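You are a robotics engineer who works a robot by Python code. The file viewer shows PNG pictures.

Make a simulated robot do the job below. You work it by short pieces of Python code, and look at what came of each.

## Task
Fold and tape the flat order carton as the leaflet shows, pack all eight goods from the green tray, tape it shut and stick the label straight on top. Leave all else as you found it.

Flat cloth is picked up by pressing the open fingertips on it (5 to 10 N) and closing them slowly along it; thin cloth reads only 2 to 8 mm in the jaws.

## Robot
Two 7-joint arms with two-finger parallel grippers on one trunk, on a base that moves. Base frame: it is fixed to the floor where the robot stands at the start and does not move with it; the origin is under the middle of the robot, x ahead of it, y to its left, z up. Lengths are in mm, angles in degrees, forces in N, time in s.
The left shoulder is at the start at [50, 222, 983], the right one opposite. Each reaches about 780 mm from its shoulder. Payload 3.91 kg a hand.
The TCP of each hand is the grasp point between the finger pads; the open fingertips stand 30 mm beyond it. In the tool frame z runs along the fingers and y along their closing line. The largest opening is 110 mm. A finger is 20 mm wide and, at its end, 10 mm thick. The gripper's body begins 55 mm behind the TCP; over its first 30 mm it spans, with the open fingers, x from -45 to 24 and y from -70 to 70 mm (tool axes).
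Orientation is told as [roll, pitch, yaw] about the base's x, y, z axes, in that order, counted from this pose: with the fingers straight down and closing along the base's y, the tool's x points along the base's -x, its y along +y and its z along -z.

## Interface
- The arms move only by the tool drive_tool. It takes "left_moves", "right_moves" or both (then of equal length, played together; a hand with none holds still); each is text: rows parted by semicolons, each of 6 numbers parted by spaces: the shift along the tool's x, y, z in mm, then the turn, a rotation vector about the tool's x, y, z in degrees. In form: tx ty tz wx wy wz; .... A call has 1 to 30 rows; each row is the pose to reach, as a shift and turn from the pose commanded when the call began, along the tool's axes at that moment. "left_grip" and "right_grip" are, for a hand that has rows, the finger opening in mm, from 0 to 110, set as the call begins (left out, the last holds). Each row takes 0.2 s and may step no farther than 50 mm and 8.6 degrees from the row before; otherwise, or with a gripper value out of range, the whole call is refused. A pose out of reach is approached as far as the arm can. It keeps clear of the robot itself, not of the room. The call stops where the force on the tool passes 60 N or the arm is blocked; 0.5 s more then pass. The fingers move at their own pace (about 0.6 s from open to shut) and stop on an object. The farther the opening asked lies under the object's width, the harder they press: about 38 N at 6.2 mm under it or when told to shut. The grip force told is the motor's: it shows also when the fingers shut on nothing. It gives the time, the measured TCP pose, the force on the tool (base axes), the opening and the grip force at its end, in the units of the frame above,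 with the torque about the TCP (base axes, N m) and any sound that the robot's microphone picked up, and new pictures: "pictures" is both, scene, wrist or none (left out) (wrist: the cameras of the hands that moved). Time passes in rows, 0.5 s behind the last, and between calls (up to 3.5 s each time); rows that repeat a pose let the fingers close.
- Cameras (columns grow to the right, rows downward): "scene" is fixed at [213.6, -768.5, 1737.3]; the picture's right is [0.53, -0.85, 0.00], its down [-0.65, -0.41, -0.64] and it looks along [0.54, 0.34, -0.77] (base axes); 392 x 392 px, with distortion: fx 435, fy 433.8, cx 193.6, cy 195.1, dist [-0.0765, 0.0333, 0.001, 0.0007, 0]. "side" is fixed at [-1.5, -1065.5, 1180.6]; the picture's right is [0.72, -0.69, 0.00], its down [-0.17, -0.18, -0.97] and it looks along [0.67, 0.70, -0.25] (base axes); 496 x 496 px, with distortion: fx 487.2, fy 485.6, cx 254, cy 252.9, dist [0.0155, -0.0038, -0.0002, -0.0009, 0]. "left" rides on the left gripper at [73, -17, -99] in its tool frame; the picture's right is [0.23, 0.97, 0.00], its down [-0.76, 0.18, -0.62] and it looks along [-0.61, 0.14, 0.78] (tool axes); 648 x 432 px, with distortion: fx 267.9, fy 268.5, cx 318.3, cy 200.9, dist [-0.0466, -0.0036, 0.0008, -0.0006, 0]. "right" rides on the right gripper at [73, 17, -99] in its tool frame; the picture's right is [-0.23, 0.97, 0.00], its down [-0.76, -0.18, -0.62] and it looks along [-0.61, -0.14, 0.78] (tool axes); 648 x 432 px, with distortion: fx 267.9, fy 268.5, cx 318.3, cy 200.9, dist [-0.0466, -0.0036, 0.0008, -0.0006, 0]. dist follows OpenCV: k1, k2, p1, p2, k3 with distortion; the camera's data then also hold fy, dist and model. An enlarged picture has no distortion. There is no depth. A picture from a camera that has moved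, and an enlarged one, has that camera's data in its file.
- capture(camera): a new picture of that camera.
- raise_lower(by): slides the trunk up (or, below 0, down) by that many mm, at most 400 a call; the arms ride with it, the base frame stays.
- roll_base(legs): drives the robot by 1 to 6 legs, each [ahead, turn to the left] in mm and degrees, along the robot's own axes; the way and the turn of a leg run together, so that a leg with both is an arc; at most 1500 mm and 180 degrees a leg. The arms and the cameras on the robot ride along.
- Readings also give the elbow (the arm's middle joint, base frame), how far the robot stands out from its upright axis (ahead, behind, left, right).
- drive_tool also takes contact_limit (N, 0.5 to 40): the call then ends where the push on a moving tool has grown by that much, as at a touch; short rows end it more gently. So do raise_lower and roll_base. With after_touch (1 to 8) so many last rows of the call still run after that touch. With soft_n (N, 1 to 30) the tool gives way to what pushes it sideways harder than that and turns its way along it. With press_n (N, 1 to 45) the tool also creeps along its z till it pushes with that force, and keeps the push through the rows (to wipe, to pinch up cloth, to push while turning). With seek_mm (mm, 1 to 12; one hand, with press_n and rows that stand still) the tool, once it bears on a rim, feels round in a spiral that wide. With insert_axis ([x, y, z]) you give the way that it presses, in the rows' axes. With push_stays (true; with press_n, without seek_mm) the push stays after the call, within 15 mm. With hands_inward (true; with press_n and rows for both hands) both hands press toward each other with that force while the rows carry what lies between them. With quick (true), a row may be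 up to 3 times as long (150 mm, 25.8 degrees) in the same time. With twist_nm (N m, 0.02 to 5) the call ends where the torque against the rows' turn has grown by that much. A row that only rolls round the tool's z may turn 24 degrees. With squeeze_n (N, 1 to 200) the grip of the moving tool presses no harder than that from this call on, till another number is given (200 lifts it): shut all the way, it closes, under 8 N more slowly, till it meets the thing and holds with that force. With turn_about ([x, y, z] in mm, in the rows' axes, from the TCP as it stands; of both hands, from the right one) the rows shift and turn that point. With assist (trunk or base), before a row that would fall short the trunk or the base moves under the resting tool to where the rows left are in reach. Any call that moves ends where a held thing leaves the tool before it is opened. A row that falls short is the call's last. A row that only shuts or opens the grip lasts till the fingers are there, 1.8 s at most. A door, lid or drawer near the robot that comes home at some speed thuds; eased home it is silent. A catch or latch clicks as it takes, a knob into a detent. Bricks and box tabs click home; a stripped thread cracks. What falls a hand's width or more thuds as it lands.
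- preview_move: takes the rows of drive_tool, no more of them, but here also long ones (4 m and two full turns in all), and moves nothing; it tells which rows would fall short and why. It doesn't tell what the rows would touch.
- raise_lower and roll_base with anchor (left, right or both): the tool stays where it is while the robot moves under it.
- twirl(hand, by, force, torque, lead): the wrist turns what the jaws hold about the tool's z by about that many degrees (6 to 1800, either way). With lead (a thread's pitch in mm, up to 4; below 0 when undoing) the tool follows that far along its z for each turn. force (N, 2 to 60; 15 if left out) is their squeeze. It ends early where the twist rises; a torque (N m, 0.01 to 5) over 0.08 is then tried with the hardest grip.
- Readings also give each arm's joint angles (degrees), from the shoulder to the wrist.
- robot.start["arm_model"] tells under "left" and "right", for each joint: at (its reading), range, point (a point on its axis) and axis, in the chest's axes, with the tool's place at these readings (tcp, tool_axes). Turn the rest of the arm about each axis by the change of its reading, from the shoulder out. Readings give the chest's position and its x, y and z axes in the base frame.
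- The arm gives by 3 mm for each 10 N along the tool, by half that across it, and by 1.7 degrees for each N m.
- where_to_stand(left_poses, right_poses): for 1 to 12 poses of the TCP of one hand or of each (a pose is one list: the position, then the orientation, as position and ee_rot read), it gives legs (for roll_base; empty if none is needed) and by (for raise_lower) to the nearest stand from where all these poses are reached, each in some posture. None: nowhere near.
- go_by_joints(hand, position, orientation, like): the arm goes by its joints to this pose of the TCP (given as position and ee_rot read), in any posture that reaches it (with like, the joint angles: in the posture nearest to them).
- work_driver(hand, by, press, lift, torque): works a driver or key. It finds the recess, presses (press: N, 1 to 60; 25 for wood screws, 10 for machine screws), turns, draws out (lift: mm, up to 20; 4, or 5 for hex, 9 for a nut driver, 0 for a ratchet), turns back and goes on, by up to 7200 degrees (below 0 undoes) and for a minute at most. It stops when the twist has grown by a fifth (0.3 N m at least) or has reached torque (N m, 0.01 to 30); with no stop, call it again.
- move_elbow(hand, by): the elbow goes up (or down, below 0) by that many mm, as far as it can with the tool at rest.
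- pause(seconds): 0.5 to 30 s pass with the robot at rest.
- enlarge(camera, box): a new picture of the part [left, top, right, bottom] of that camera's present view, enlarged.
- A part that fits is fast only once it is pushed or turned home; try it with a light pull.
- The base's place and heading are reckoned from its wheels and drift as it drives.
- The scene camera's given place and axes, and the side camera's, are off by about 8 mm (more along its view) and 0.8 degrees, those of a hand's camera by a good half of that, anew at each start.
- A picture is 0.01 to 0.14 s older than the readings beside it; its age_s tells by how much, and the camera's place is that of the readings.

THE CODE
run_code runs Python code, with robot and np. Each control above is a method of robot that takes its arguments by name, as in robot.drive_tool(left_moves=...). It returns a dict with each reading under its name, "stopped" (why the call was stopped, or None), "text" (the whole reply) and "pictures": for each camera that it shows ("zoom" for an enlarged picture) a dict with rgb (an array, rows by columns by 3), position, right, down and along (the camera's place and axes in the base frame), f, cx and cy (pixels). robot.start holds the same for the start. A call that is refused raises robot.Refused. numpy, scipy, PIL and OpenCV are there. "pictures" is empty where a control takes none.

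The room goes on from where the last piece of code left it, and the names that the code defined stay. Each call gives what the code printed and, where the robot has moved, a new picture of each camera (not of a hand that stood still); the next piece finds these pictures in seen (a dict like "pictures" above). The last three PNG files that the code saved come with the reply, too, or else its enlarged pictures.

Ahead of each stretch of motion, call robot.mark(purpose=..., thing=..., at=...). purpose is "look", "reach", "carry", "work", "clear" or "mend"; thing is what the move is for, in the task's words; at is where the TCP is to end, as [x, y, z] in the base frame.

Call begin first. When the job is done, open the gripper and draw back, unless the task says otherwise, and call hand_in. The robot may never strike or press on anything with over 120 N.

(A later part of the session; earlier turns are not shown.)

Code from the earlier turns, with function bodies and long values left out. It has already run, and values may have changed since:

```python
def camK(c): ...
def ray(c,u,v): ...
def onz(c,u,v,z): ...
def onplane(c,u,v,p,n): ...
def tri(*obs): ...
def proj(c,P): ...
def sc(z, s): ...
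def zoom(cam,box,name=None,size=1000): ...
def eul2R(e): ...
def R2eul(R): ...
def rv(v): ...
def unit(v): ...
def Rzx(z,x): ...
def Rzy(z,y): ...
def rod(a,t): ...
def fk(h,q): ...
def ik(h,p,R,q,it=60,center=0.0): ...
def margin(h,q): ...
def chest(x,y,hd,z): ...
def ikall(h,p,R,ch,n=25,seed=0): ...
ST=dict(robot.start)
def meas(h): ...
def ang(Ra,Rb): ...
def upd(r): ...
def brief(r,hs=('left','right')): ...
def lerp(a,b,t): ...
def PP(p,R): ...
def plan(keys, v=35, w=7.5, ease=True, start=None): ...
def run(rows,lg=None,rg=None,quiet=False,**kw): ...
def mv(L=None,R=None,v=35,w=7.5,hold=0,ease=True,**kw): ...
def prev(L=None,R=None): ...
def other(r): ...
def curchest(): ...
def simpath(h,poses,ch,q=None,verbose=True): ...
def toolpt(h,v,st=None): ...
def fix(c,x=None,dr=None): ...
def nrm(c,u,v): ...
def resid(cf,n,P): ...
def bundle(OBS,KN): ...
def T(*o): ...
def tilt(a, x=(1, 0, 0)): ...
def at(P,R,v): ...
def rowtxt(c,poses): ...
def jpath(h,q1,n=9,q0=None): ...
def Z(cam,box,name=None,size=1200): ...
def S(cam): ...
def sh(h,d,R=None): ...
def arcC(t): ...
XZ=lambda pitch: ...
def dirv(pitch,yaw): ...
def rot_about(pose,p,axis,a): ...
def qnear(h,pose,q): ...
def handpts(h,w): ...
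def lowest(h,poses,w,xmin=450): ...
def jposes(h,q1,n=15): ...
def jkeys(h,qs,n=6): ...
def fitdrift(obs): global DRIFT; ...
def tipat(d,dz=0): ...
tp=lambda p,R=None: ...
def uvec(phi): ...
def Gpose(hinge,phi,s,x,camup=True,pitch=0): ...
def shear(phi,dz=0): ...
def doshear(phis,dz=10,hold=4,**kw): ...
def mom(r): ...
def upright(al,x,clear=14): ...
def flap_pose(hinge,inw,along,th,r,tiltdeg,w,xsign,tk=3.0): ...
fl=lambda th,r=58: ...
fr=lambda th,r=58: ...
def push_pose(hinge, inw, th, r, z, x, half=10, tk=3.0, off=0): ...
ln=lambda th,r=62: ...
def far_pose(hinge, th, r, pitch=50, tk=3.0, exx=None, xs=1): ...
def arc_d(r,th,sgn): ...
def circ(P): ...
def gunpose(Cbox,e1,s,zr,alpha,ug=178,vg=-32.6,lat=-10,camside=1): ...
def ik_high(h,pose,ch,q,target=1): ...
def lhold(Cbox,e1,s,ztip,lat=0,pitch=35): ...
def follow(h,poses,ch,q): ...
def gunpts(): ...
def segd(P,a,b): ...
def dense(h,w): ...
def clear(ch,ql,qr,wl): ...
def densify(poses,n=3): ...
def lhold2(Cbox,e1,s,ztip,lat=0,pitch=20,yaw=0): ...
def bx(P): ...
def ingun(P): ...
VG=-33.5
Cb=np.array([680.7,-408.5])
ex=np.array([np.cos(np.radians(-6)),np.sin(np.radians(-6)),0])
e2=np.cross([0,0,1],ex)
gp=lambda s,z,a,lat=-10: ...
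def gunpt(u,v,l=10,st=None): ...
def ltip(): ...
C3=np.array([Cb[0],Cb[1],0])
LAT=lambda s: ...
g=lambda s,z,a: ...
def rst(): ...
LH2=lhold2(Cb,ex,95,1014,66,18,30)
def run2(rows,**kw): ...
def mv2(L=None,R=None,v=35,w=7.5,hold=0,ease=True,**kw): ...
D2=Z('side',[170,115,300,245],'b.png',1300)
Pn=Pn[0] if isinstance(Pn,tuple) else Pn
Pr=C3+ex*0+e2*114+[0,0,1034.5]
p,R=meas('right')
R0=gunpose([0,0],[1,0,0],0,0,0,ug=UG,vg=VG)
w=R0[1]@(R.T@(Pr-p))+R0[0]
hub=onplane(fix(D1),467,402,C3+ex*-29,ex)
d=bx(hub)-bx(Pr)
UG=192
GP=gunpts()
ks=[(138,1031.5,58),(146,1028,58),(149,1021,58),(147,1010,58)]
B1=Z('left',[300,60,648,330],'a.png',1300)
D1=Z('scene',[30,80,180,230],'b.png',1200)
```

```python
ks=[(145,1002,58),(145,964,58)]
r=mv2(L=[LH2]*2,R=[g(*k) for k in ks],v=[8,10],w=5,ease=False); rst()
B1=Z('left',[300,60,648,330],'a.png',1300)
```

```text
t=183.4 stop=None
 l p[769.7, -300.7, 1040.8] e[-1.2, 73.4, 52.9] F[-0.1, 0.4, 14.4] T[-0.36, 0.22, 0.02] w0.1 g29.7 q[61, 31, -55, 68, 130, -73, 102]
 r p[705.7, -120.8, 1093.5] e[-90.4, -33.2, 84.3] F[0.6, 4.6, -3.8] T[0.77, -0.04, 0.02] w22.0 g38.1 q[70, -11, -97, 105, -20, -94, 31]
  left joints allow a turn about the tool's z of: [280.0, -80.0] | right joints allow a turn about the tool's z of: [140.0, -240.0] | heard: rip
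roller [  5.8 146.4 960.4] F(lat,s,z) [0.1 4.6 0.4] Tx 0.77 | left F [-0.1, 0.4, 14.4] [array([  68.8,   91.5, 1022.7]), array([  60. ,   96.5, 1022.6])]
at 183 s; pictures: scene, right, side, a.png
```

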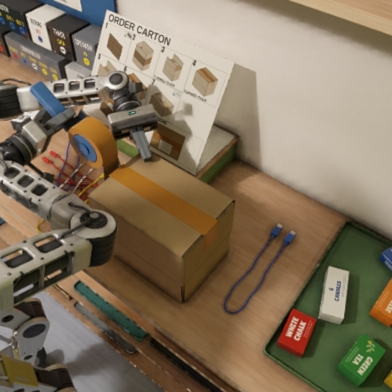

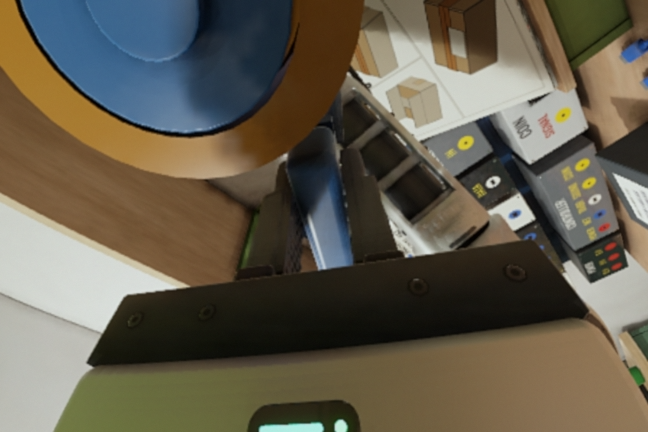

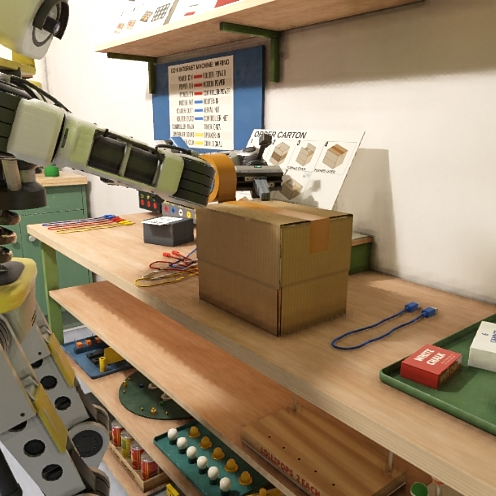

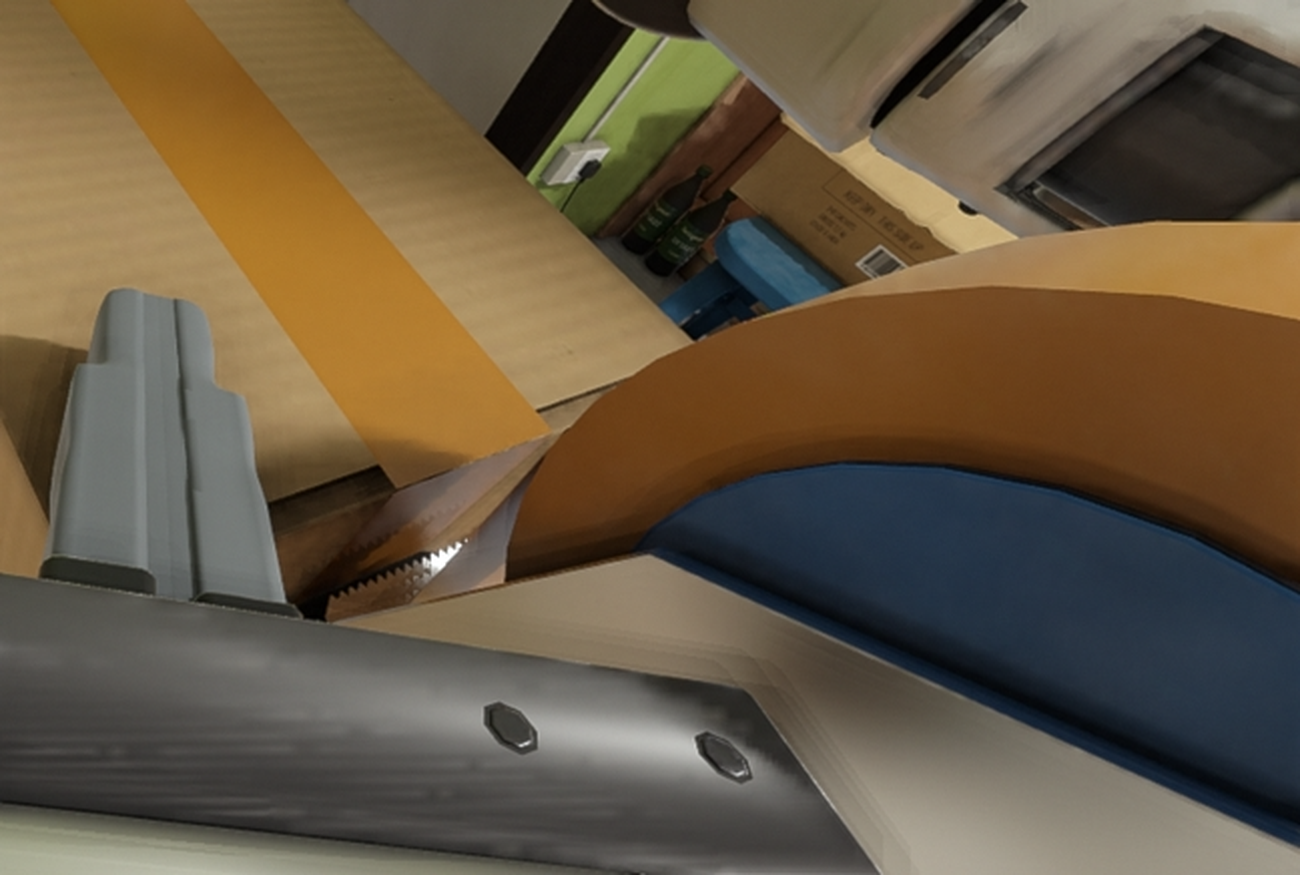

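```python
ks=[(145,957,57),(145,957,48),(145.5,957,38)]
r=mv2(L=[LH2]*3,R=[g(*k) for k in ks],v=[8,14,12],w=4,ease=False); rst()
B1=Z('left',[300,60,648,330],'a.png',1300)
```

```text
t=185.0 stop=None
 l p[769.8, -300.6, 1040.8] e[-1.4, 73.4, 53.0] F[0.0, -0.4, 15.4] T[-0.31, 0.22, 0.03] w0.1 g29.0 q[61, 31, -55, 68, 130, -73, 102]
 r p[702.5, -171.2, 1130.3] e[-89.7, -52.8, 84.0] F[-0.5, 5.5, -2.5] T[0.74, -0.01, 0.07] w22.0 g38.3 q[67, -1, -88, 115, -20, -91, 41]
  left joints allow a turn about the tool's z of: [280.0, -80.0] | right joints allow a turn about the tool's z of: [120.0, -180.0]
roller [  6.7 148.9 957.1] F(lat,s,z) [-1.1  5.4  1.7] Tx 0.74 | left F [0.0, -0.4, 15.4] [array([  69. ,   91.6, 1022.7]), array([  60.2,   96.6, 1022.6])]
at 185 s; pictures: scene, right, side, a.png
```

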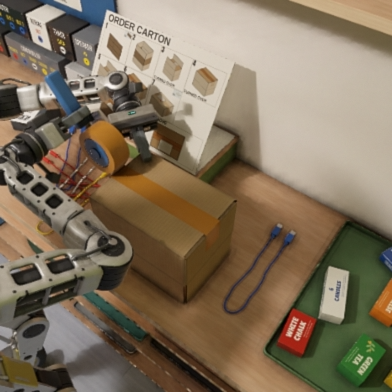

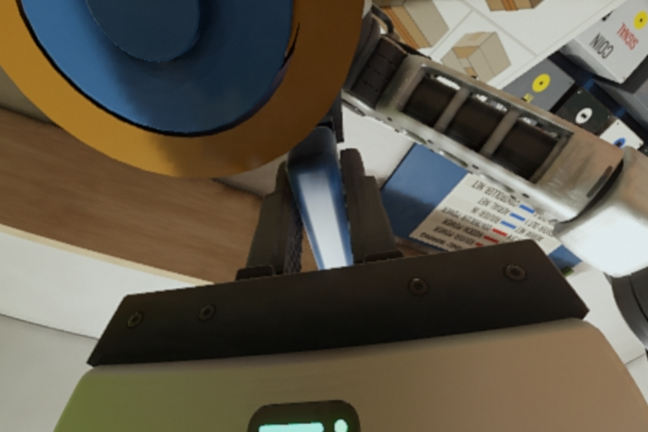

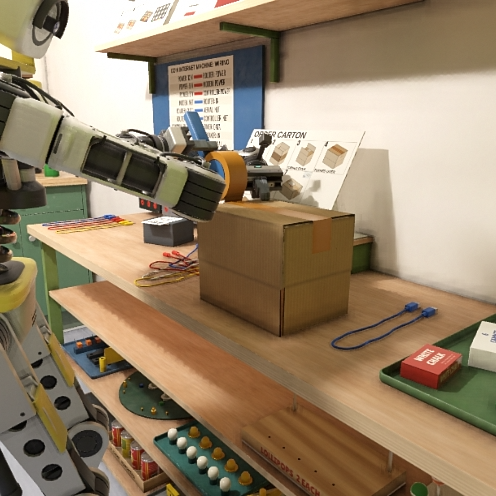

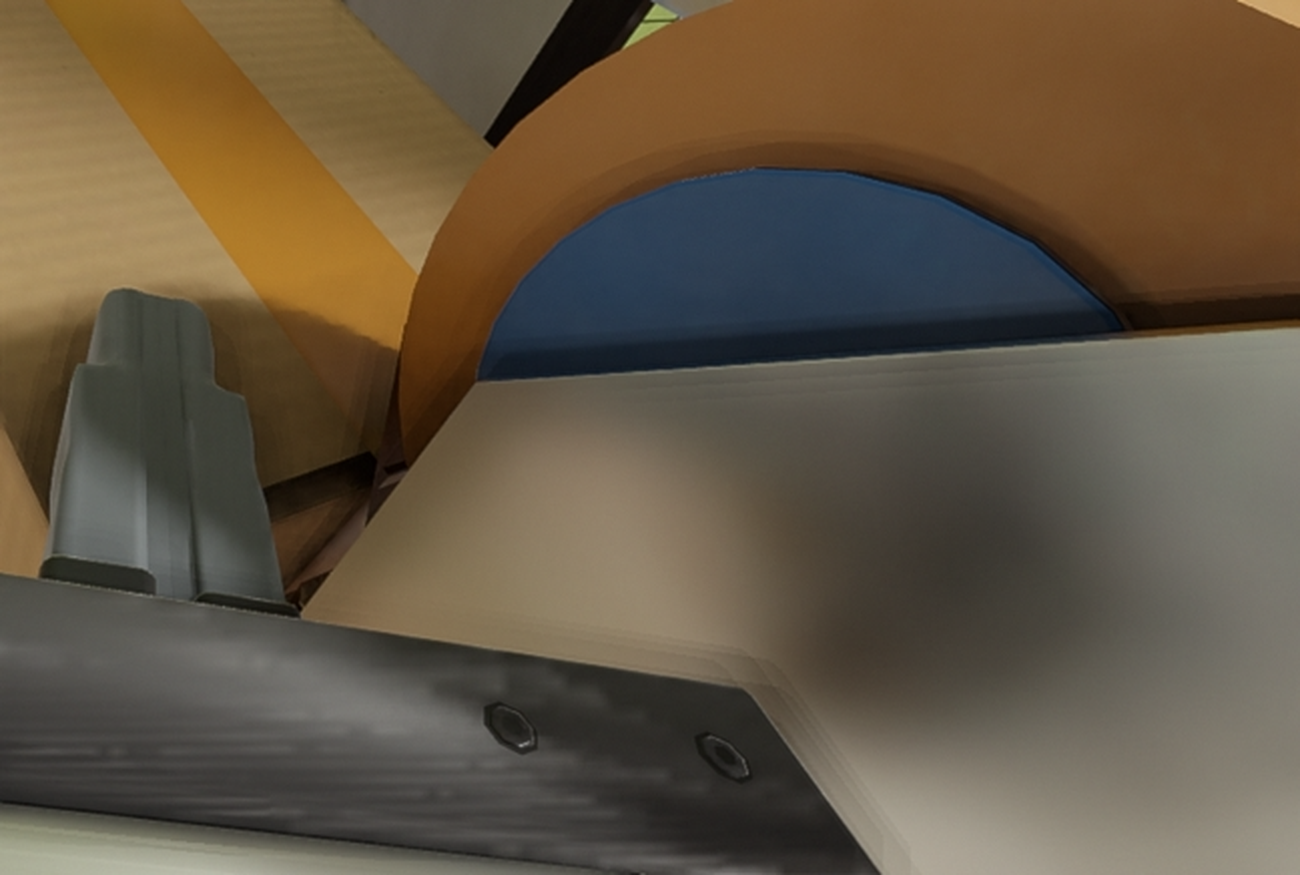

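```python
D1=Z('scene',[60,105,150,215],'a.png',1200)
D2=Z('side',[180,130,290,260],'b.png',1300)
B1b=Z('left',[330,150,480,270],'c.png',1200)
print('flap end',bx(onz(fix(B1),372,453,1023.5)),bx(onz(fix(B1),266,488,1023.5)),'tape',[bx(onz(fix(B1),u,v,1023.5)) for u,v in((50,0),(250,285))])
```

```text
flap end [  24.4  125.5 1023.5] [  51.4  125.4 1023.5] tape [array([  24.3,  -49.8, 1023.5]), array([  25. ,   75.5, 1023.5])]
at 185 s; pictures: a.png, b.png, c.png
```

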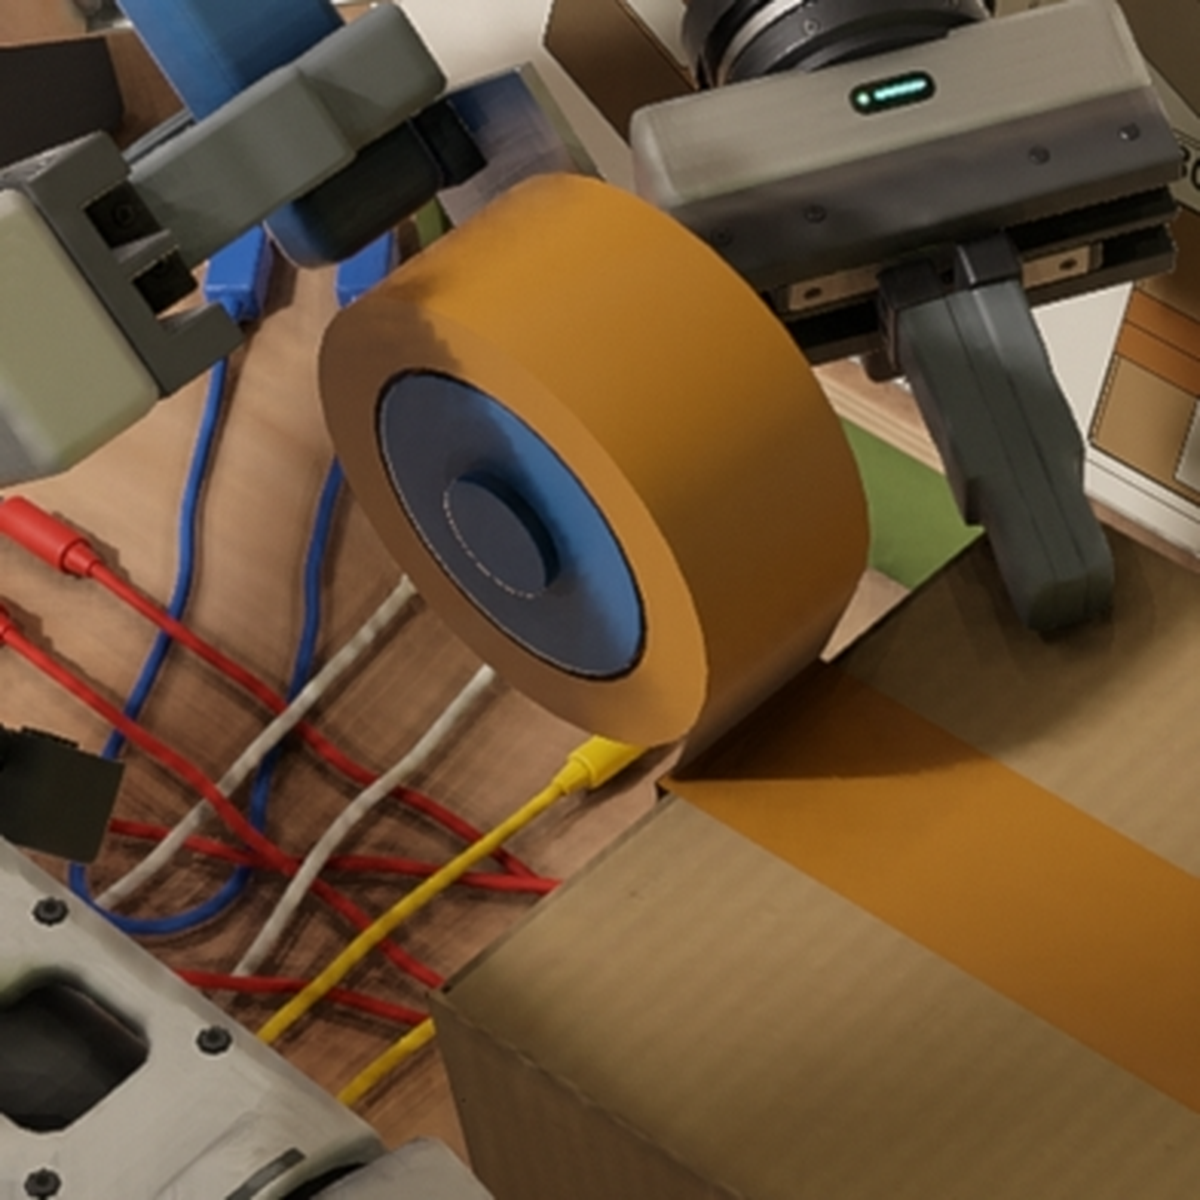

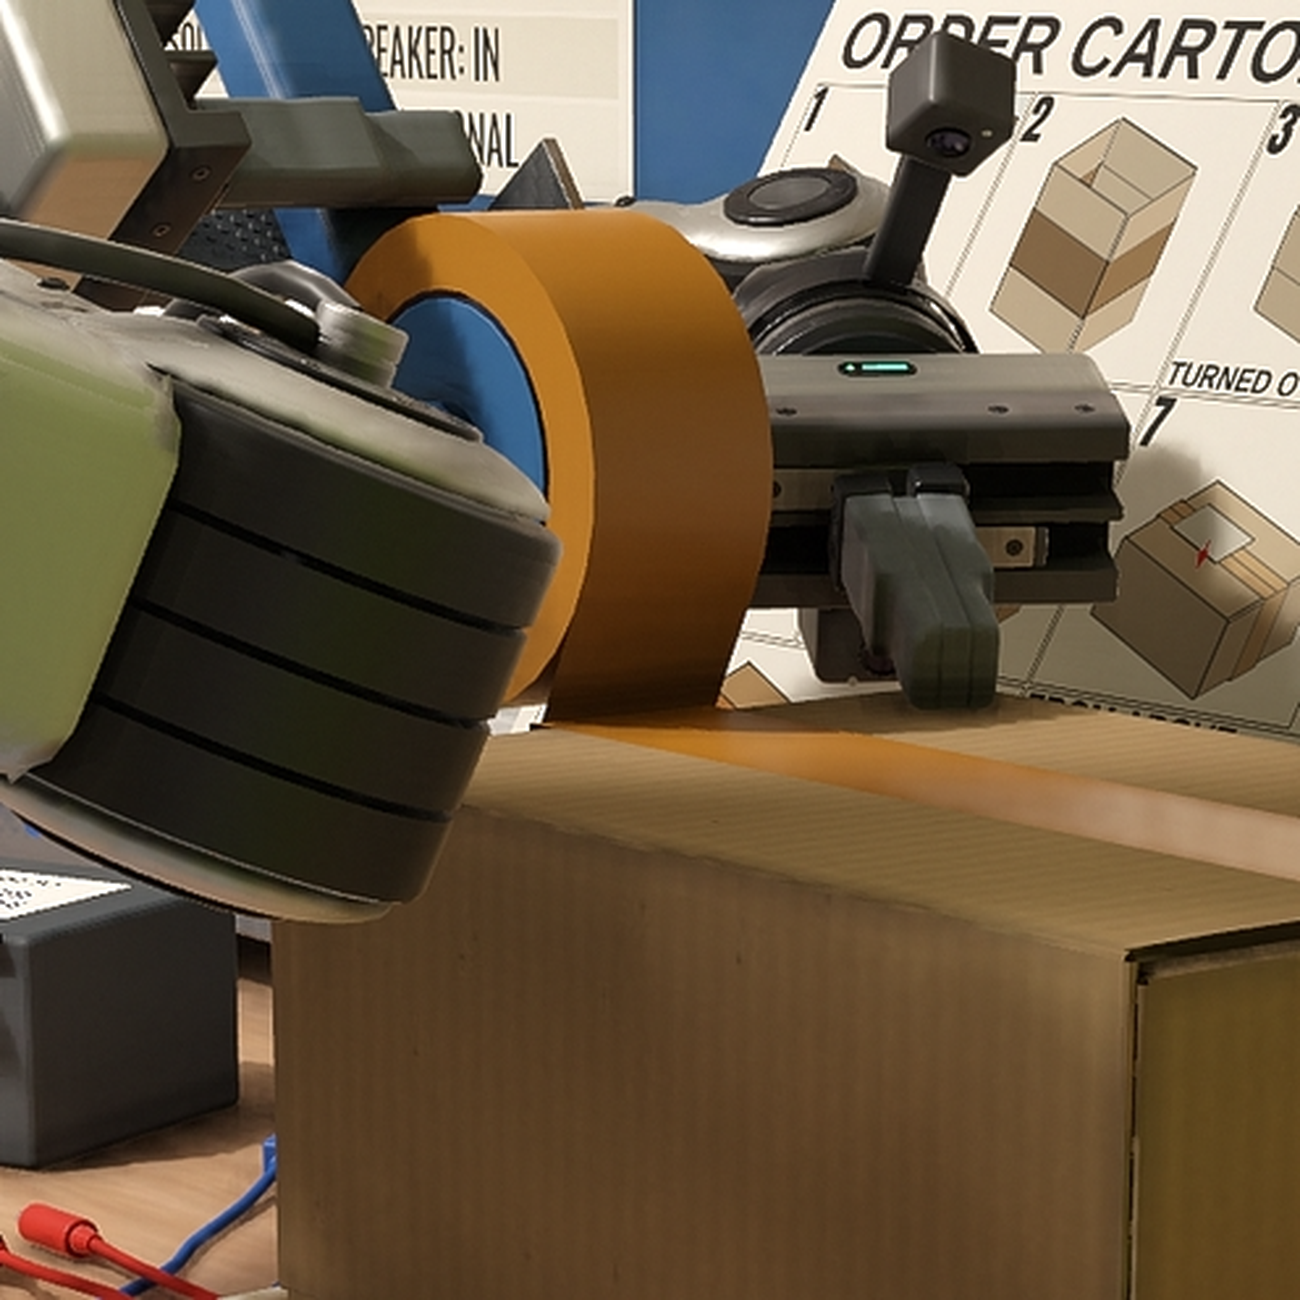

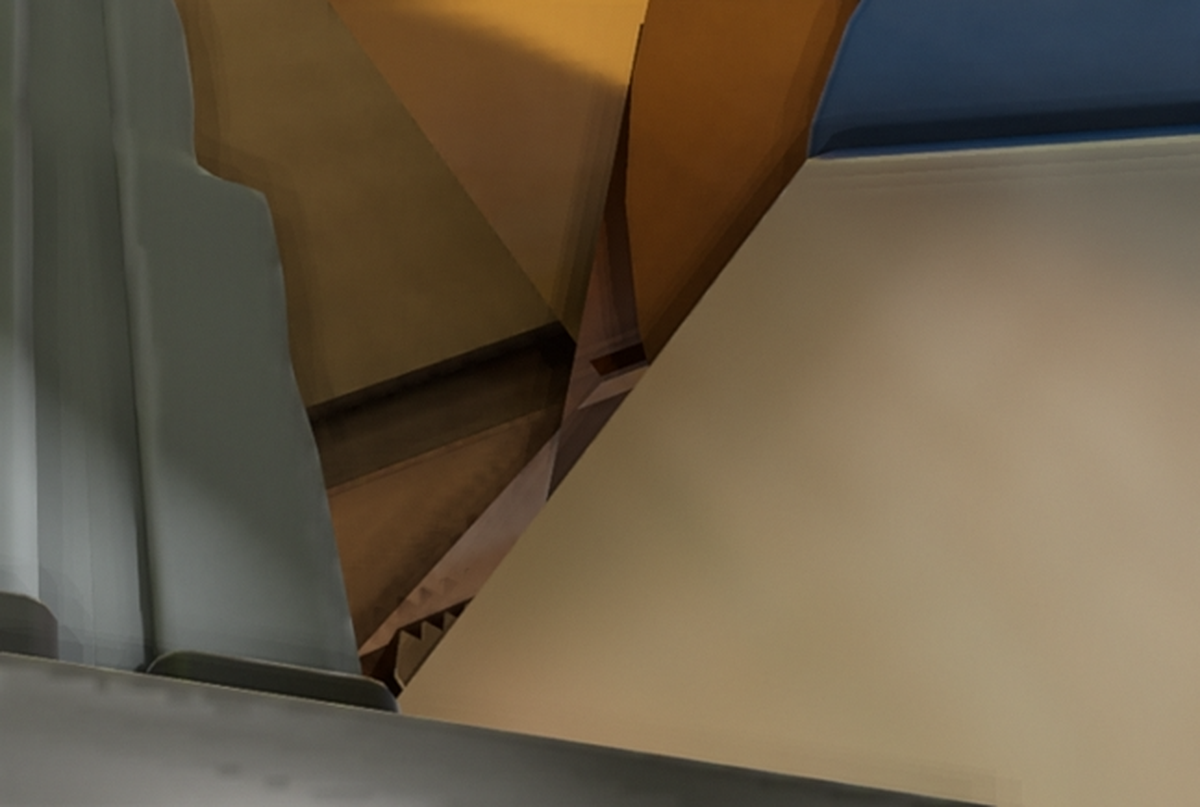

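```python
print('tooth',bx(onplane(fix(B1b),400,632,C3+ex*24,ex)))
LH3=lhold2(Cb,ex,95,1010,66,18,30)
ks=[(144,965,38),(141,974,37),(140,974,34)]
r=mv2(L=[LH3]*3,R=[g(*k) for k in ks],v=[6,6,6],w=2,ease=False); rst()
B1b=Z('left',[330,150,480,270],'c.png',1200)
```

```text
tooth [ 24.  133.4 974.7]
t=186.7 stop=None
 l p[770.9, -300.8, 1040.8] e[-1.7, 73.9, 52.6] F[-0.4, 0.1, 19.5] T[-0.45, 0.31, -0.04] w0.1 g29.3 q[60, 31, -55, 67, 130, -73, 102]
 r p[699.1, -187.5, 1151.2] e[-90.0, -57.8, 84.2] F[0.4, 6.5, -4.7] T[1.17, -0.09, 0.18] w22.0 g37.7 q[68, 1, -84, 118, -18, -91, 42]
  left joints allow a turn about the tool's z of: [280.0, -80.0] | right joints allow a turn about the tool's z of: [120.0, -200.0] | heard: snap
roller [  5.5 147.8 970.9] F(lat,s,z) [-0.3  6.5 -0.5] Tx 1.17 | left F [-0.4, 0.1, 19.5] [array([  70. ,   91.3, 1022.9]), array([  61.3,   96.4, 1022.8])]
at 187 s; pictures: scene, right, side, c.png
```

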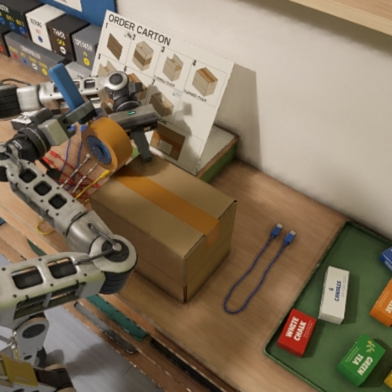

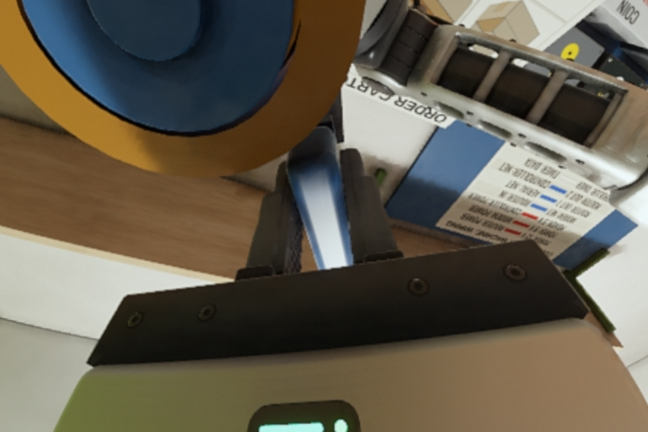

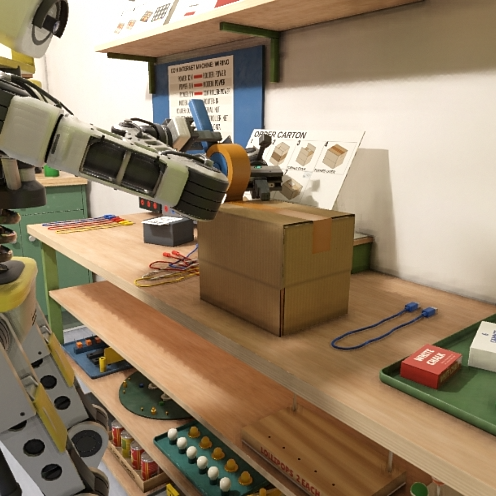

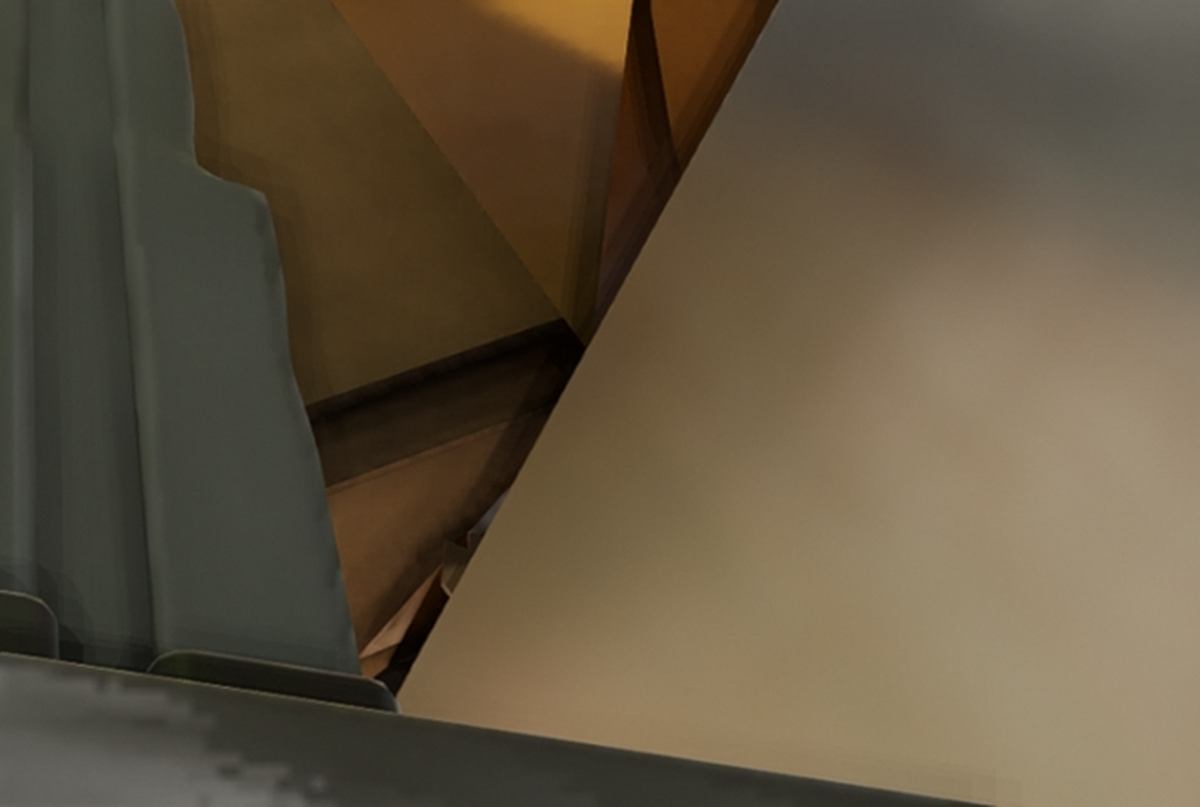

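```python
import pickle
E1=Z('scene',[0,70,140,250],'a.png',1200)
```

```text
at 187 s; pictures: a.png
```

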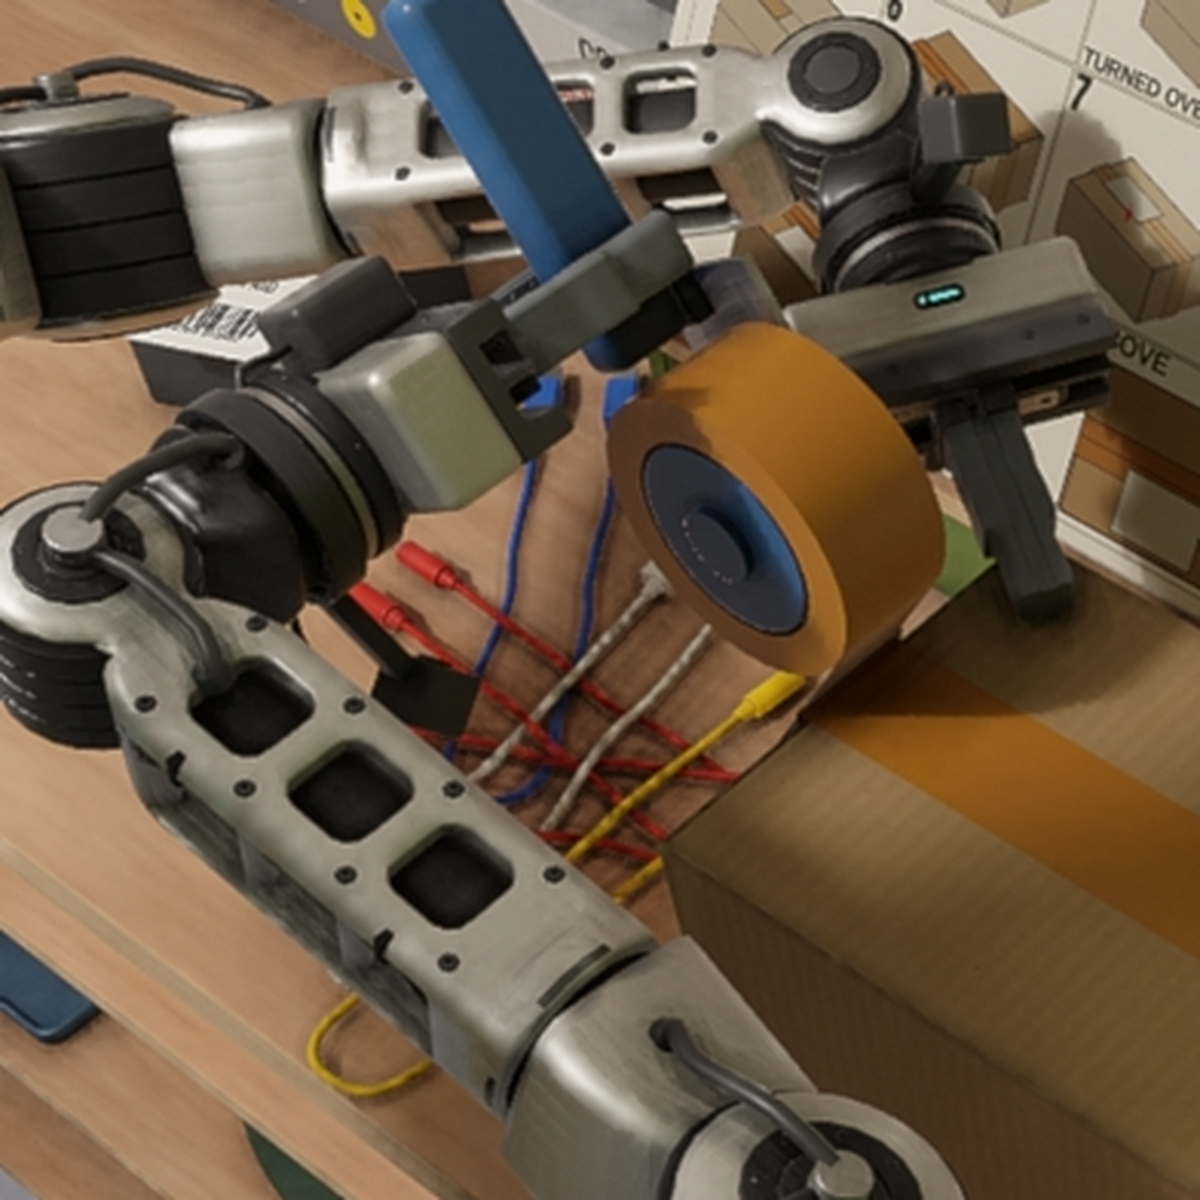

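```python
E0=Z('scene',[0,0,392,392],None,1000)
for nm,u,v in (('yellow loop',100,590),('white loop',108,550),('red loop',103,470),('blue loop',153,480),('red plug',116,406),('red plug2',134,390),('blue plug',190,320),('disp nl',45,338),('disp nr',122,347),('disp fr',163,292),('edge',0,522),('edge',390,822)):
    print(nm,onz(fix(E0),u,v,821).round())
def gunflat(roller_xy,yaw,z=857.5):
    u=np.array([np.cos(np.radians(yaw)),np.sin(np.radians(yaw)),0]); v=np.cross([0,0,1],u)
    return (np.array([roller_xy[0],roller_xy[1],z])+u*UG+v*VG,Rzx([0,0,-1],-u))
for st in((190,-100,60),(190,-150,60),(170,-150,50),(200,-200,60)):
  for yaw in(85,70):
    P=gunflat((612,20),yaw); CHx=chest(*st,1190)
    f=follow('right',[(P[0]+[0,0,250],P[1]),P],CHx,[70,60,-60,90,70,-90,60])
    print(st,yaw,P[0].round(),[(x[0].round(),round(x[1]),round(x[2])) for x in f])
```

```text
yellow loop [546. -96. 821.]
white loop [588. -66. 821.]
red loop [668.  21. 821.]
blue loop [687. -37. 821.]
red plug [751.  82. 821.]
red plug2 [782.  83. 821.]
blue plug [916. 114. 821.]
disp nl [791. 244. 821.]
disp nr [831. 150. 821.]
disp fr [939. 182. 821.]
edge [553.  60. 821.]
edge [ 500. -495.  821.]
(190, -100, 60) 85 [662. 208. 858.] [(array([ 100.,   44.,  -85.,   82.,   96., -103.,   14.]), 0, 12), (array([ 73.,  43., -90.,  79.,  80., -76.,  13.]), 0, 39)]
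(190, -100, 60) 70 [709. 189. 858.] [(array([ 100.,   48.,  -84.,   78.,   94., -104.,   21.]), 0, 11), (array([ 72.,  47., -89.,  75.,  81., -76.,  20.]), 0, 39)]
(190, -150, 60) 85 [662. 208. 858.] [(array([  99.,   34.,  -85.,   68.,   93., -103.,   10.]), 0, 12), (array([ 73.,  33., -89.,  65.,  80., -77.,   8.]), 0, 38)]
(190, -150, 60) 70 [709. 189. 858.] [(array([  99.,   38.,  -84.,   64.,   91., -103.,   17.]), 0, 12), (array([ 73.,  36., -87.,  60.,  81., -77.,  15.]), 0, 38)]
(170, -150, 50) 85 [662. 208. 858.] [(array([  98.,   14.,  -82.,   45.,   89., -103.,   -4.]), 0, 12), (array([ 74.,  12., -85.,  40.,  79., -79.,  -7.]), 0, 35)]
(170, -150, 50) 70 [709. 189. 858.] [(array([  98.,   15.,  -80.,   38.,   85., -103.,    2.]), 0, 12), (array([ 73.,  12., -81.,  31.,  77., -79.,  -1.]), 0, 29)]
(200, -200, 60) 85 [662. 208. 858.] [(array([  98.,   22.,  -83.,   51.,   89., -103.,    4.]), 0, 12), (array([ 73.,  20., -86.,  46.,  79., -78.,   2.]), 0, 37)]
(200, -200, 60) 70 [709. 189. 858.] [(array([  98.,   26.,  -81.,   47.,   87., -104.,   12.]), 0, 11), (array([ 73.,  23., -83.,  42.,  79., -78.,   9.]), 0, 37)]
at 187 s; pictures: 267_zoom.png
```

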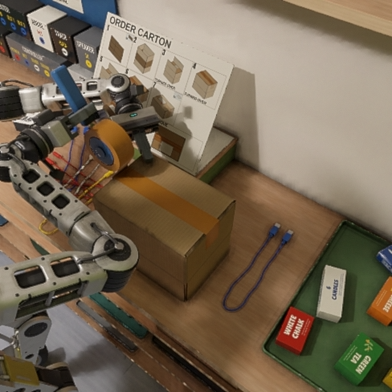

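```python
def flip_pose(h,Cx,e1,z,phi,half=132,tiltv=0,roll0=0):
    """fingertips on the middle of an end wall; phi: turn of the carton about e2; roll0: camera direction at phi=0 (0 up, 90 = +e1)"""
    e1=np.array(e1,float); e2=np.cross([0,0,1],e1); sg=1 if h=='left' else -1; up=np.array([0,0,1.])
    t=np.radians(tiltv); zt=-sg*e2*np.cos(t)+up*np.sin(t)
    xt=rv(e2*roll0)@up
    R=rv(e2*phi)@Rzx(zt,xt)
    tip=np.array([Cx[0],Cx[1],z])+sg*e2*half
    return (tip-R[:,2]*30,R)
for stx,cz in((200,1100),(240,1150),(200,1190)):
  CHx=chest(stx,-410,-6,cz); print('--',stx,cz)
  for h in('left','right'):
    for roll0 in(0,90,180,-90):
      for sg in(1,-1):
        ps=[flip_pose(h,Cb+ex[:2]*d,ex,z,sg*a,roll0=roll0) for d,z,a in((0,945,0),(-5,1000,30),(-15,1000,60),(-25,1000,90),(-35,990,120),(-40,960,150),(-40,900,180))]
        best=[]
        for m,q,e in ikall(h,*ps[0],CHx,n=8):
            F=follow(h,ps,CHx,q); 
            if max(f[1] for f in F)<3: best.append((round(min(f[2] for f in F)),F[0][0].round().tolist(),round(min(f[4][2] for f in F))))
        if best: print(h,roll0,sg,sorted(best)[::-1][:2])
```

```text
-- 200 1100
left 0 1 [(41, [60.0, 58.0, -74.0, 75.0, -9.0, 74.0, -104.0], 1016), (24, [31.0, 35.0, -10.0, 75.0, -54.0, 91.0, -77.0], 898)]
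left 0 -1 [(21, [30.0, 31.0, -4.0, 75.0, 121.0, -94.0, 105.0], 865), (1, [93.0, 54.0, -128.0, 75.0, -158.0, -76.0, 56.0], 1075)]
left 90 1 [(23, [71.0, 58.0, -92.0, 75.0, 1.0, 74.0, -21.0], 1042), (19, [31.0, 34.0, -9.0, 75.0, -55.0, 91.0, 13.0], 896)]
left 90 -1 [(3, [71.0, 58.0, -92.0, 75.0, 1.0, 74.0, -21.0], 862), (3, [31.0, 34.0, -9.0, 75.0, -55.0, 91.0, 13.0], 860)]
left 180 1 [(23, [30.0, 33.0, -7.0, 75.0, 123.0, -92.0, -76.0], 878), (1, [92.0, 54.0, -125.0, 75.0, -160.0, -76.0, -123.0], 1083)]
left 180 -1 [(41, [77.0, 58.0, -101.0, 75.0, 6.0, 74.0, 66.0], 970)]
left -90 1 [(9, [30.0, 27.0, 0.0, 75.0, -64.0, 97.0, -163.0], 881), (2, [93.0, 54.0, -128.0, 75.0, -158.0, -76.0, -34.0], 1089)]
left -90 -1 [(20, [84.0, 57.0, -112.0, 75.0, 12.0, 75.0, 152.0], 987), (6, [30.0, 32.0, -7.0, 75.0, 123.0, -93.0, 14.0], 851)]
right 0 1 [(46, [61.0, 50.0, -77.0, 84.0, -10.0, 57.0, -103.0], 1006), (32, [29.0, 22.0, -10.0, 84.0, -67.0, 83.0, -70.0], 866)]
right 0 -1 [(32, [31.0, 28.0, -19.0, 84.0, 121.0, -76.0, 106.0], 843), (29, [28.0, 19.0, -7.0, 84.0, 110.0, -86.0, 111.0], 843)]
right 90 1 [(28, [79.0, 50.0, -104.0, 84.0, 10.0, 57.0, -27.0], 1043), (22, [29.0, 21.0, -10.0, 84.0, -68.0, 83.0, 20.0], 865)]
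right 90 -1 [(8, [29.0, 21.0, -10.0, 84.0, -68.0, 83.0, 20.0], 841), (6, [79.0, 50.0, -104.0, 84.0, 10.0, 57.0, -27.0], 849)]
right 180 1 [(34, [29.0, 23.0, -12.0, 84.0, 115.0, -81.0, -71.0], 855), (11, [92.0, 46.0, -125.0, 84.0, -153.0, -61.0, -128.0], 1085)]
right 180 -1 [(43, [80.0, 50.0, -104.0, 84.0, 11.0, 57.0, 63.0], 933)]
right -90 1 [(13, [95.0, 45.0, -128.0, 84.0, -150.0, -62.0, -40.0], 1092), (13, [28.0, 17.0, -5.0, 84.0, -72.0, 87.0, -159.0], 859)]
right -90 -1 [(26, [87.0, 48.0, -116.0, 84.0, 20.0, 59.0, 146.0], 956), (9, [29.0, 19.0, -8.0, 84.0, 110.0, -85.0, 20.0], 834)]
-- 240 1150
left 0 1 [(43, [49.0, 60.0, -71.0, 80.0, -10.0, 72.0, -111.0], 1048), (26, [19.0, 35.0, -8.0, 80.0, -54.0, 89.0, -83.0], 925)]
left 0 -1 [(22, [19.0, 31.0, -2.0, 80.0, 121.0, -93.0, 99.0], 900), (1, [87.0, 57.0, -128.0, 80.0, -159.0, -74.0, 48.0], 1104)]
left 90 1 [(30, [63.0, 61.0, -92.0, 80.0, 1.0, 71.0, -28.0], 1070), (24, [19.0, 34.0, -7.0, 80.0, -55.0, 90.0, 7.0], 924)]
left 90 -1 [(1, [63.0, 61.0, -92.0, 80.0, 1.0, 71.0, -28.0], 876), (1, [31.0, 54.0, -41.0, 80.0, 153.0, -76.0, 171.0], 901)]
left 180 1 [(23, [19.0, 32.0, -4.0, 80.0, 122.0, -92.0, -81.0], 913), (1, [85.0, 58.0, -124.0, 80.0, -162.0, -73.0, -131.0], 1111)]
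left -90 1 [(4, [19.0, 33.0, -5.0, 80.0, 123.0, -91.0, 8.0], 920), (4, [19.0, 26.0, 4.0, 80.0, -65.0, 98.0, -168.0], 904)]
left -90 -1 [(27, [76.0, 60.0, -111.0, 80.0, 11.0, 72.0, 145.0], 1024), (1, [19.0, 33.0, -5.0, 80.0, 123.0, -91.0, 8.0], 876)]
right 0 1 [(41, [51.0, 53.0, -74.0, 89.0, -12.0, 56.0, -110.0], 1032), (32, [18.0, 23.0, -9.0, 89.0, -67.0, 83.0, -76.0], 894)]
right 0 -1 [(30, [18.0, 20.0, -6.0, 89.0, 110.0, -85.0, 105.0], 880), (7, [88.0, 48.0, -128.0, 89.0, -151.0, -60.0, 42.0], 1094)]
right 90 1 [(34, [72.0, 53.0, -105.0, 89.0, 10.0, 56.0, -35.0], 1063), (26, [18.0, 22.0, -8.0, 89.0, -68.0, 83.0, 14.0], 893)]
right 90 -1 [(1, [72.0, 53.0, -105.0, 89.0, 10.0, 56.0, -35.0], 873), (1, [38.0, 49.0, -54.0, 89.0, 153.0, -59.0, 171.0], 881)]
right 180 1 [(33, [18.0, 23.0, -9.0, 89.0, 114.0, -82.0, -76.0], 892), (9, [85.0, 50.0, -124.0, 89.0, -155.0, -59.0, -136.0], 1108)]
right 180 -1 [(41, [72.0, 53.0, -104.0, 89.0, 10.0, 56.0, 55.0], 969)]
right -90 1 [(11, [88.0, 48.0, -129.0, 89.0, -151.0, -60.0, -48.0], 1113), (8, [18.0, 17.0, -3.0, 89.0, -73.0, 88.0, -164.0], 885)]
right -90 -1 [(32, [79.0, 52.0, -114.0, 89.0, 18.0, 57.0, 140.0], 989), (2, [18.0, 21.0, -7.0, 89.0, 111.0, -84.0, 14.0], 869)]
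-- 200 1190
left 0 1 [(35, [50.0, 49.0, -71.0, 61.0, -12.0, 80.0, -113.0], 1061), (20, [29.0, 30.0, -13.0, 61.0, -57.0, 95.0, -92.0], 973)]
left 0 -1 [(18, [29.0, 28.0, -8.0, 61.0, 118.0, -97.0, 89.0], 949), (4, [79.0, 46.0, -128.0, 61.0, -154.0, -82.0, 47.0], 1112)]
left 90 1 [(31, [60.0, 50.0, -91.0, 61.0, 0.0, 79.0, -30.0], 1080), (20, [29.0, 30.0, -11.0, 61.0, -59.0, 95.0, -2.0], 972)]
left 90 -1 [(3, [35.0, 41.0, -38.0, 61.0, 144.0, -86.0, 169.0], 950)]
left 180 1 [(20, [29.0, 30.0, -13.0, 61.0, 122.0, -95.0, -92.0], 957), (5, [78.0, 46.0, -125.0, 61.0, -157.0, -82.0, -132.0], 1118)]
left -90 1 [(7, [29.0, 30.0, -12.0, 61.0, 122.0, -95.0, -2.0], 973), (5, [79.0, 46.0, -128.0, 61.0, -154.0, -82.0, -43.0], 1121)]
left -90 -1 [(29, [70.0, 49.0, -109.0, 61.0, 13.0, 80.0, 143.0], 1030)]
right 0 1 [(51, [51.0, 43.0, -73.0, 71.0, -14.0, 64.0, -112.0], 1048), (29, [25.0, 19.0, -11.0, 71.0, -69.0, 86.0, -86.0], 943)]
right 0 -1 [(27, [25.0, 16.0, -7.0, 71.0, 107.0, -88.0, 95.0], 925), (10, [81.0, 39.0, -128.0, 71.0, -149.0, -67.0, 42.0], 1107)]
right 90 1 [(35, [63.0, 44.0, -95.0, 71.0, 4.0, 63.0, -32.0], 1075), (26, [25.0, 18.0, -10.0, 71.0, -70.0, 87.0, 5.0], 941)]
right 90 -1 [(2, [37.0, 37.0, -48.0, 71.0, 145.0, -68.0, 170.0], 926)]
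right 180 1 [(31, [26.0, 21.0, -14.0, 71.0, 114.0, -84.0, -87.0], 933), (12, [79.0, 40.0, -124.0, 71.0, -152.0, -66.0, -136.0], 1118)]
right 180 -1 [(43, [68.0, 43.0, -104.0, 71.0, 11.0, 63.0, 54.0], 988)]
right -90 1 [(14, [81.0, 39.0, -128.0, 71.0, -149.0, -67.0, -48.0], 1121), (4, [26.0, 20.0, -13.0, 71.0, 113.0, -85.0, 4.0], 945)]
right -90 -1 [(33, [73.0, 42.0, -113.0, 71.0, 19.0, 64.0, 139.0], 1004)]
at 187 s; pictures: none, as the robot has not moved
```

```python
PARK=gunflat((620,70),85); print(PARK[0])
c,C=chest(170,-51,62,1190); pc,Rc=C.T@(PARK[0]+[0,0,235]-c),C.T@PARK[1]; pc[0]-=30; pc[1]+=40
c0,C0=curchest(); CARRY=(C0@pc+c0,C0@Rc); print(pc,CARRY[0],R2eul(CARRY[1]))
k1=gp(165,980,34,-12); k2=gp(160,1055,26,-50)
mid=lerp(k2,CARRY,0.45); mid=(mid[0]+[-15,0,20],mid[1])
Lup=lhold2(Cb,ex,135,1095,66,18,25)
Lk=[LH3,lhold2(Cb,ex,100,1045,72,18,30),lerp(lhold2(Cb,ex,100,1045,72,18,30),Lup,0.6),Lup]
rows=plan({'left':Lk,'right':[k1,k2,mid,CARRY]},v=[20,32,42,42],w=8)
CH=curchest(); FL=follow('left',rows['left'],CH,ST['left_joint angles']); FR=follow('right',rows['right'],CH,ST['right_joint angles'])
for (p,R),fl,fr in zip(rows['right'],FL,FR):
    B=np.array([bx(x) for x in np.vstack([p+GP@R.T,p+dense('right',22)@R.T])]); d=np.maximum(np.abs(B[:,:2]+[0,3])-[93,132],0); dz=np.maximum(B[:,2]-1024,0)
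    print(p.round(),fr[0].round(),round(fr[1]),round(fl[2]),'to box',np.sqrt((d**2).sum(1)+dz**2).min().round(),[round(v) for v in clear(CH,fl[0],fr[0],0).values()])
```

```text
[670.1 258.3 857.5]
[ 477.9 -256.3  -97.5] [ 576.1 -560.7 1094.4] [ 0.   0.  -5.5]
[ 697. -180. 1154.] [ 62.  -2. -80. 118. -21. -90.  35.] 0 38 to box 0.0 [19, 65, 180, 72, 89, 124]
[ 692. -165. 1162.] [ 57.  -6. -77. 117. -25. -90.  29.] 0 35 to box 13.0 [25, 63, 165, 85, 87, 108]
[ 679. -174. 1190.] [ 56.  -7. -72. 121. -24. -93.  24.] 0 33 to box 11.0 [40, 85, 178, 103, 112, 118]
[ 665. -183. 1218.] [ 57.  -9. -67. 124. -22. -96.  22.] 0 32 to box 21.0 [55, 107, 191, 124, 132, 130]
[ 652. -194. 1241.] [  60.  -10.  -63.  127.  -17. -101.   21.] 0 32 to box 29.0 [69, 129, 205, 141, 149, 145]
[ 643. -226. 1232.] [  62.   -6.  -58.  131.   -8. -108.   22.] 0 32 to box 5.0 [88, 155, 229, 129, 178, 175]
[ 633. -258. 1223.] [  53.  -11.  -47.  133.   -9. -114.    8.] 0 33 to box 0.0 [104, 179, 255, 128, 198, 206]
[ 624. -290. 1215.] [  40.  -22.  -36.  134.  -19. -114.  -12.] 15 33 to box 19.0 [111, 201, 284, 132, 215, 235]
[ 614. -322. 1206.] [  37.  -22.  -29.  135.  -18. -114.  -17.] 42 34 to box 42.0 [104, 214, 316, 119, 232, 260]
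[ 605. -353. 1197.] [  34.  -22.  -22.  134.  -17. -114.  -22.] 69 34 to box 61.0 [99, 227, 350, 112, 256, 281]
[ 600. -385. 1182.] [  33.  -22.  -16.  131.  -17. -114.  -26.] 90 34 to box 68.0 [115, 247, 385, 121, 280, 299]
[ 595. -417. 1166.] [  33.  -22.   -9.  127.  -18. -114.  -31.] 109 35 to box 70.0 [130, 278, 423, 148, 296, 314]
[ 591. -449. 1150.] [  36.  -22.   -1.  121.  -21. -114.  -36.] 126 35 to box 66.0 [161, 318, 467, 159, 320, 326]
[ 587. -481. 1134.] [  42.  -22.    9.  111.  -26. -114.  -43.] 139 35 to box 59.0 [208, 368, 520, 188, 355, 331]
[ 583. -513. 1118.] [  70.  -22.   39.   81.  -50. -114.  -61.] 131 35 to box 50.0 [308, 464, 580, 272, 433, 341]
[ 578. -545. 1102.] [  87.  -22.   64.   71.  -76. -114.  -69.] 96 36 to box 38.0 [332, 493, 578, 308, 469, 349]
[ 576. -561. 1094.] [  87.  -22.   66.   70.  -80. -114.  -69.] 77 36 to box 33.0 [337, 501, 575, 311, 474, 349]
at 187 s; pictures: none, as the robot has not moved
```

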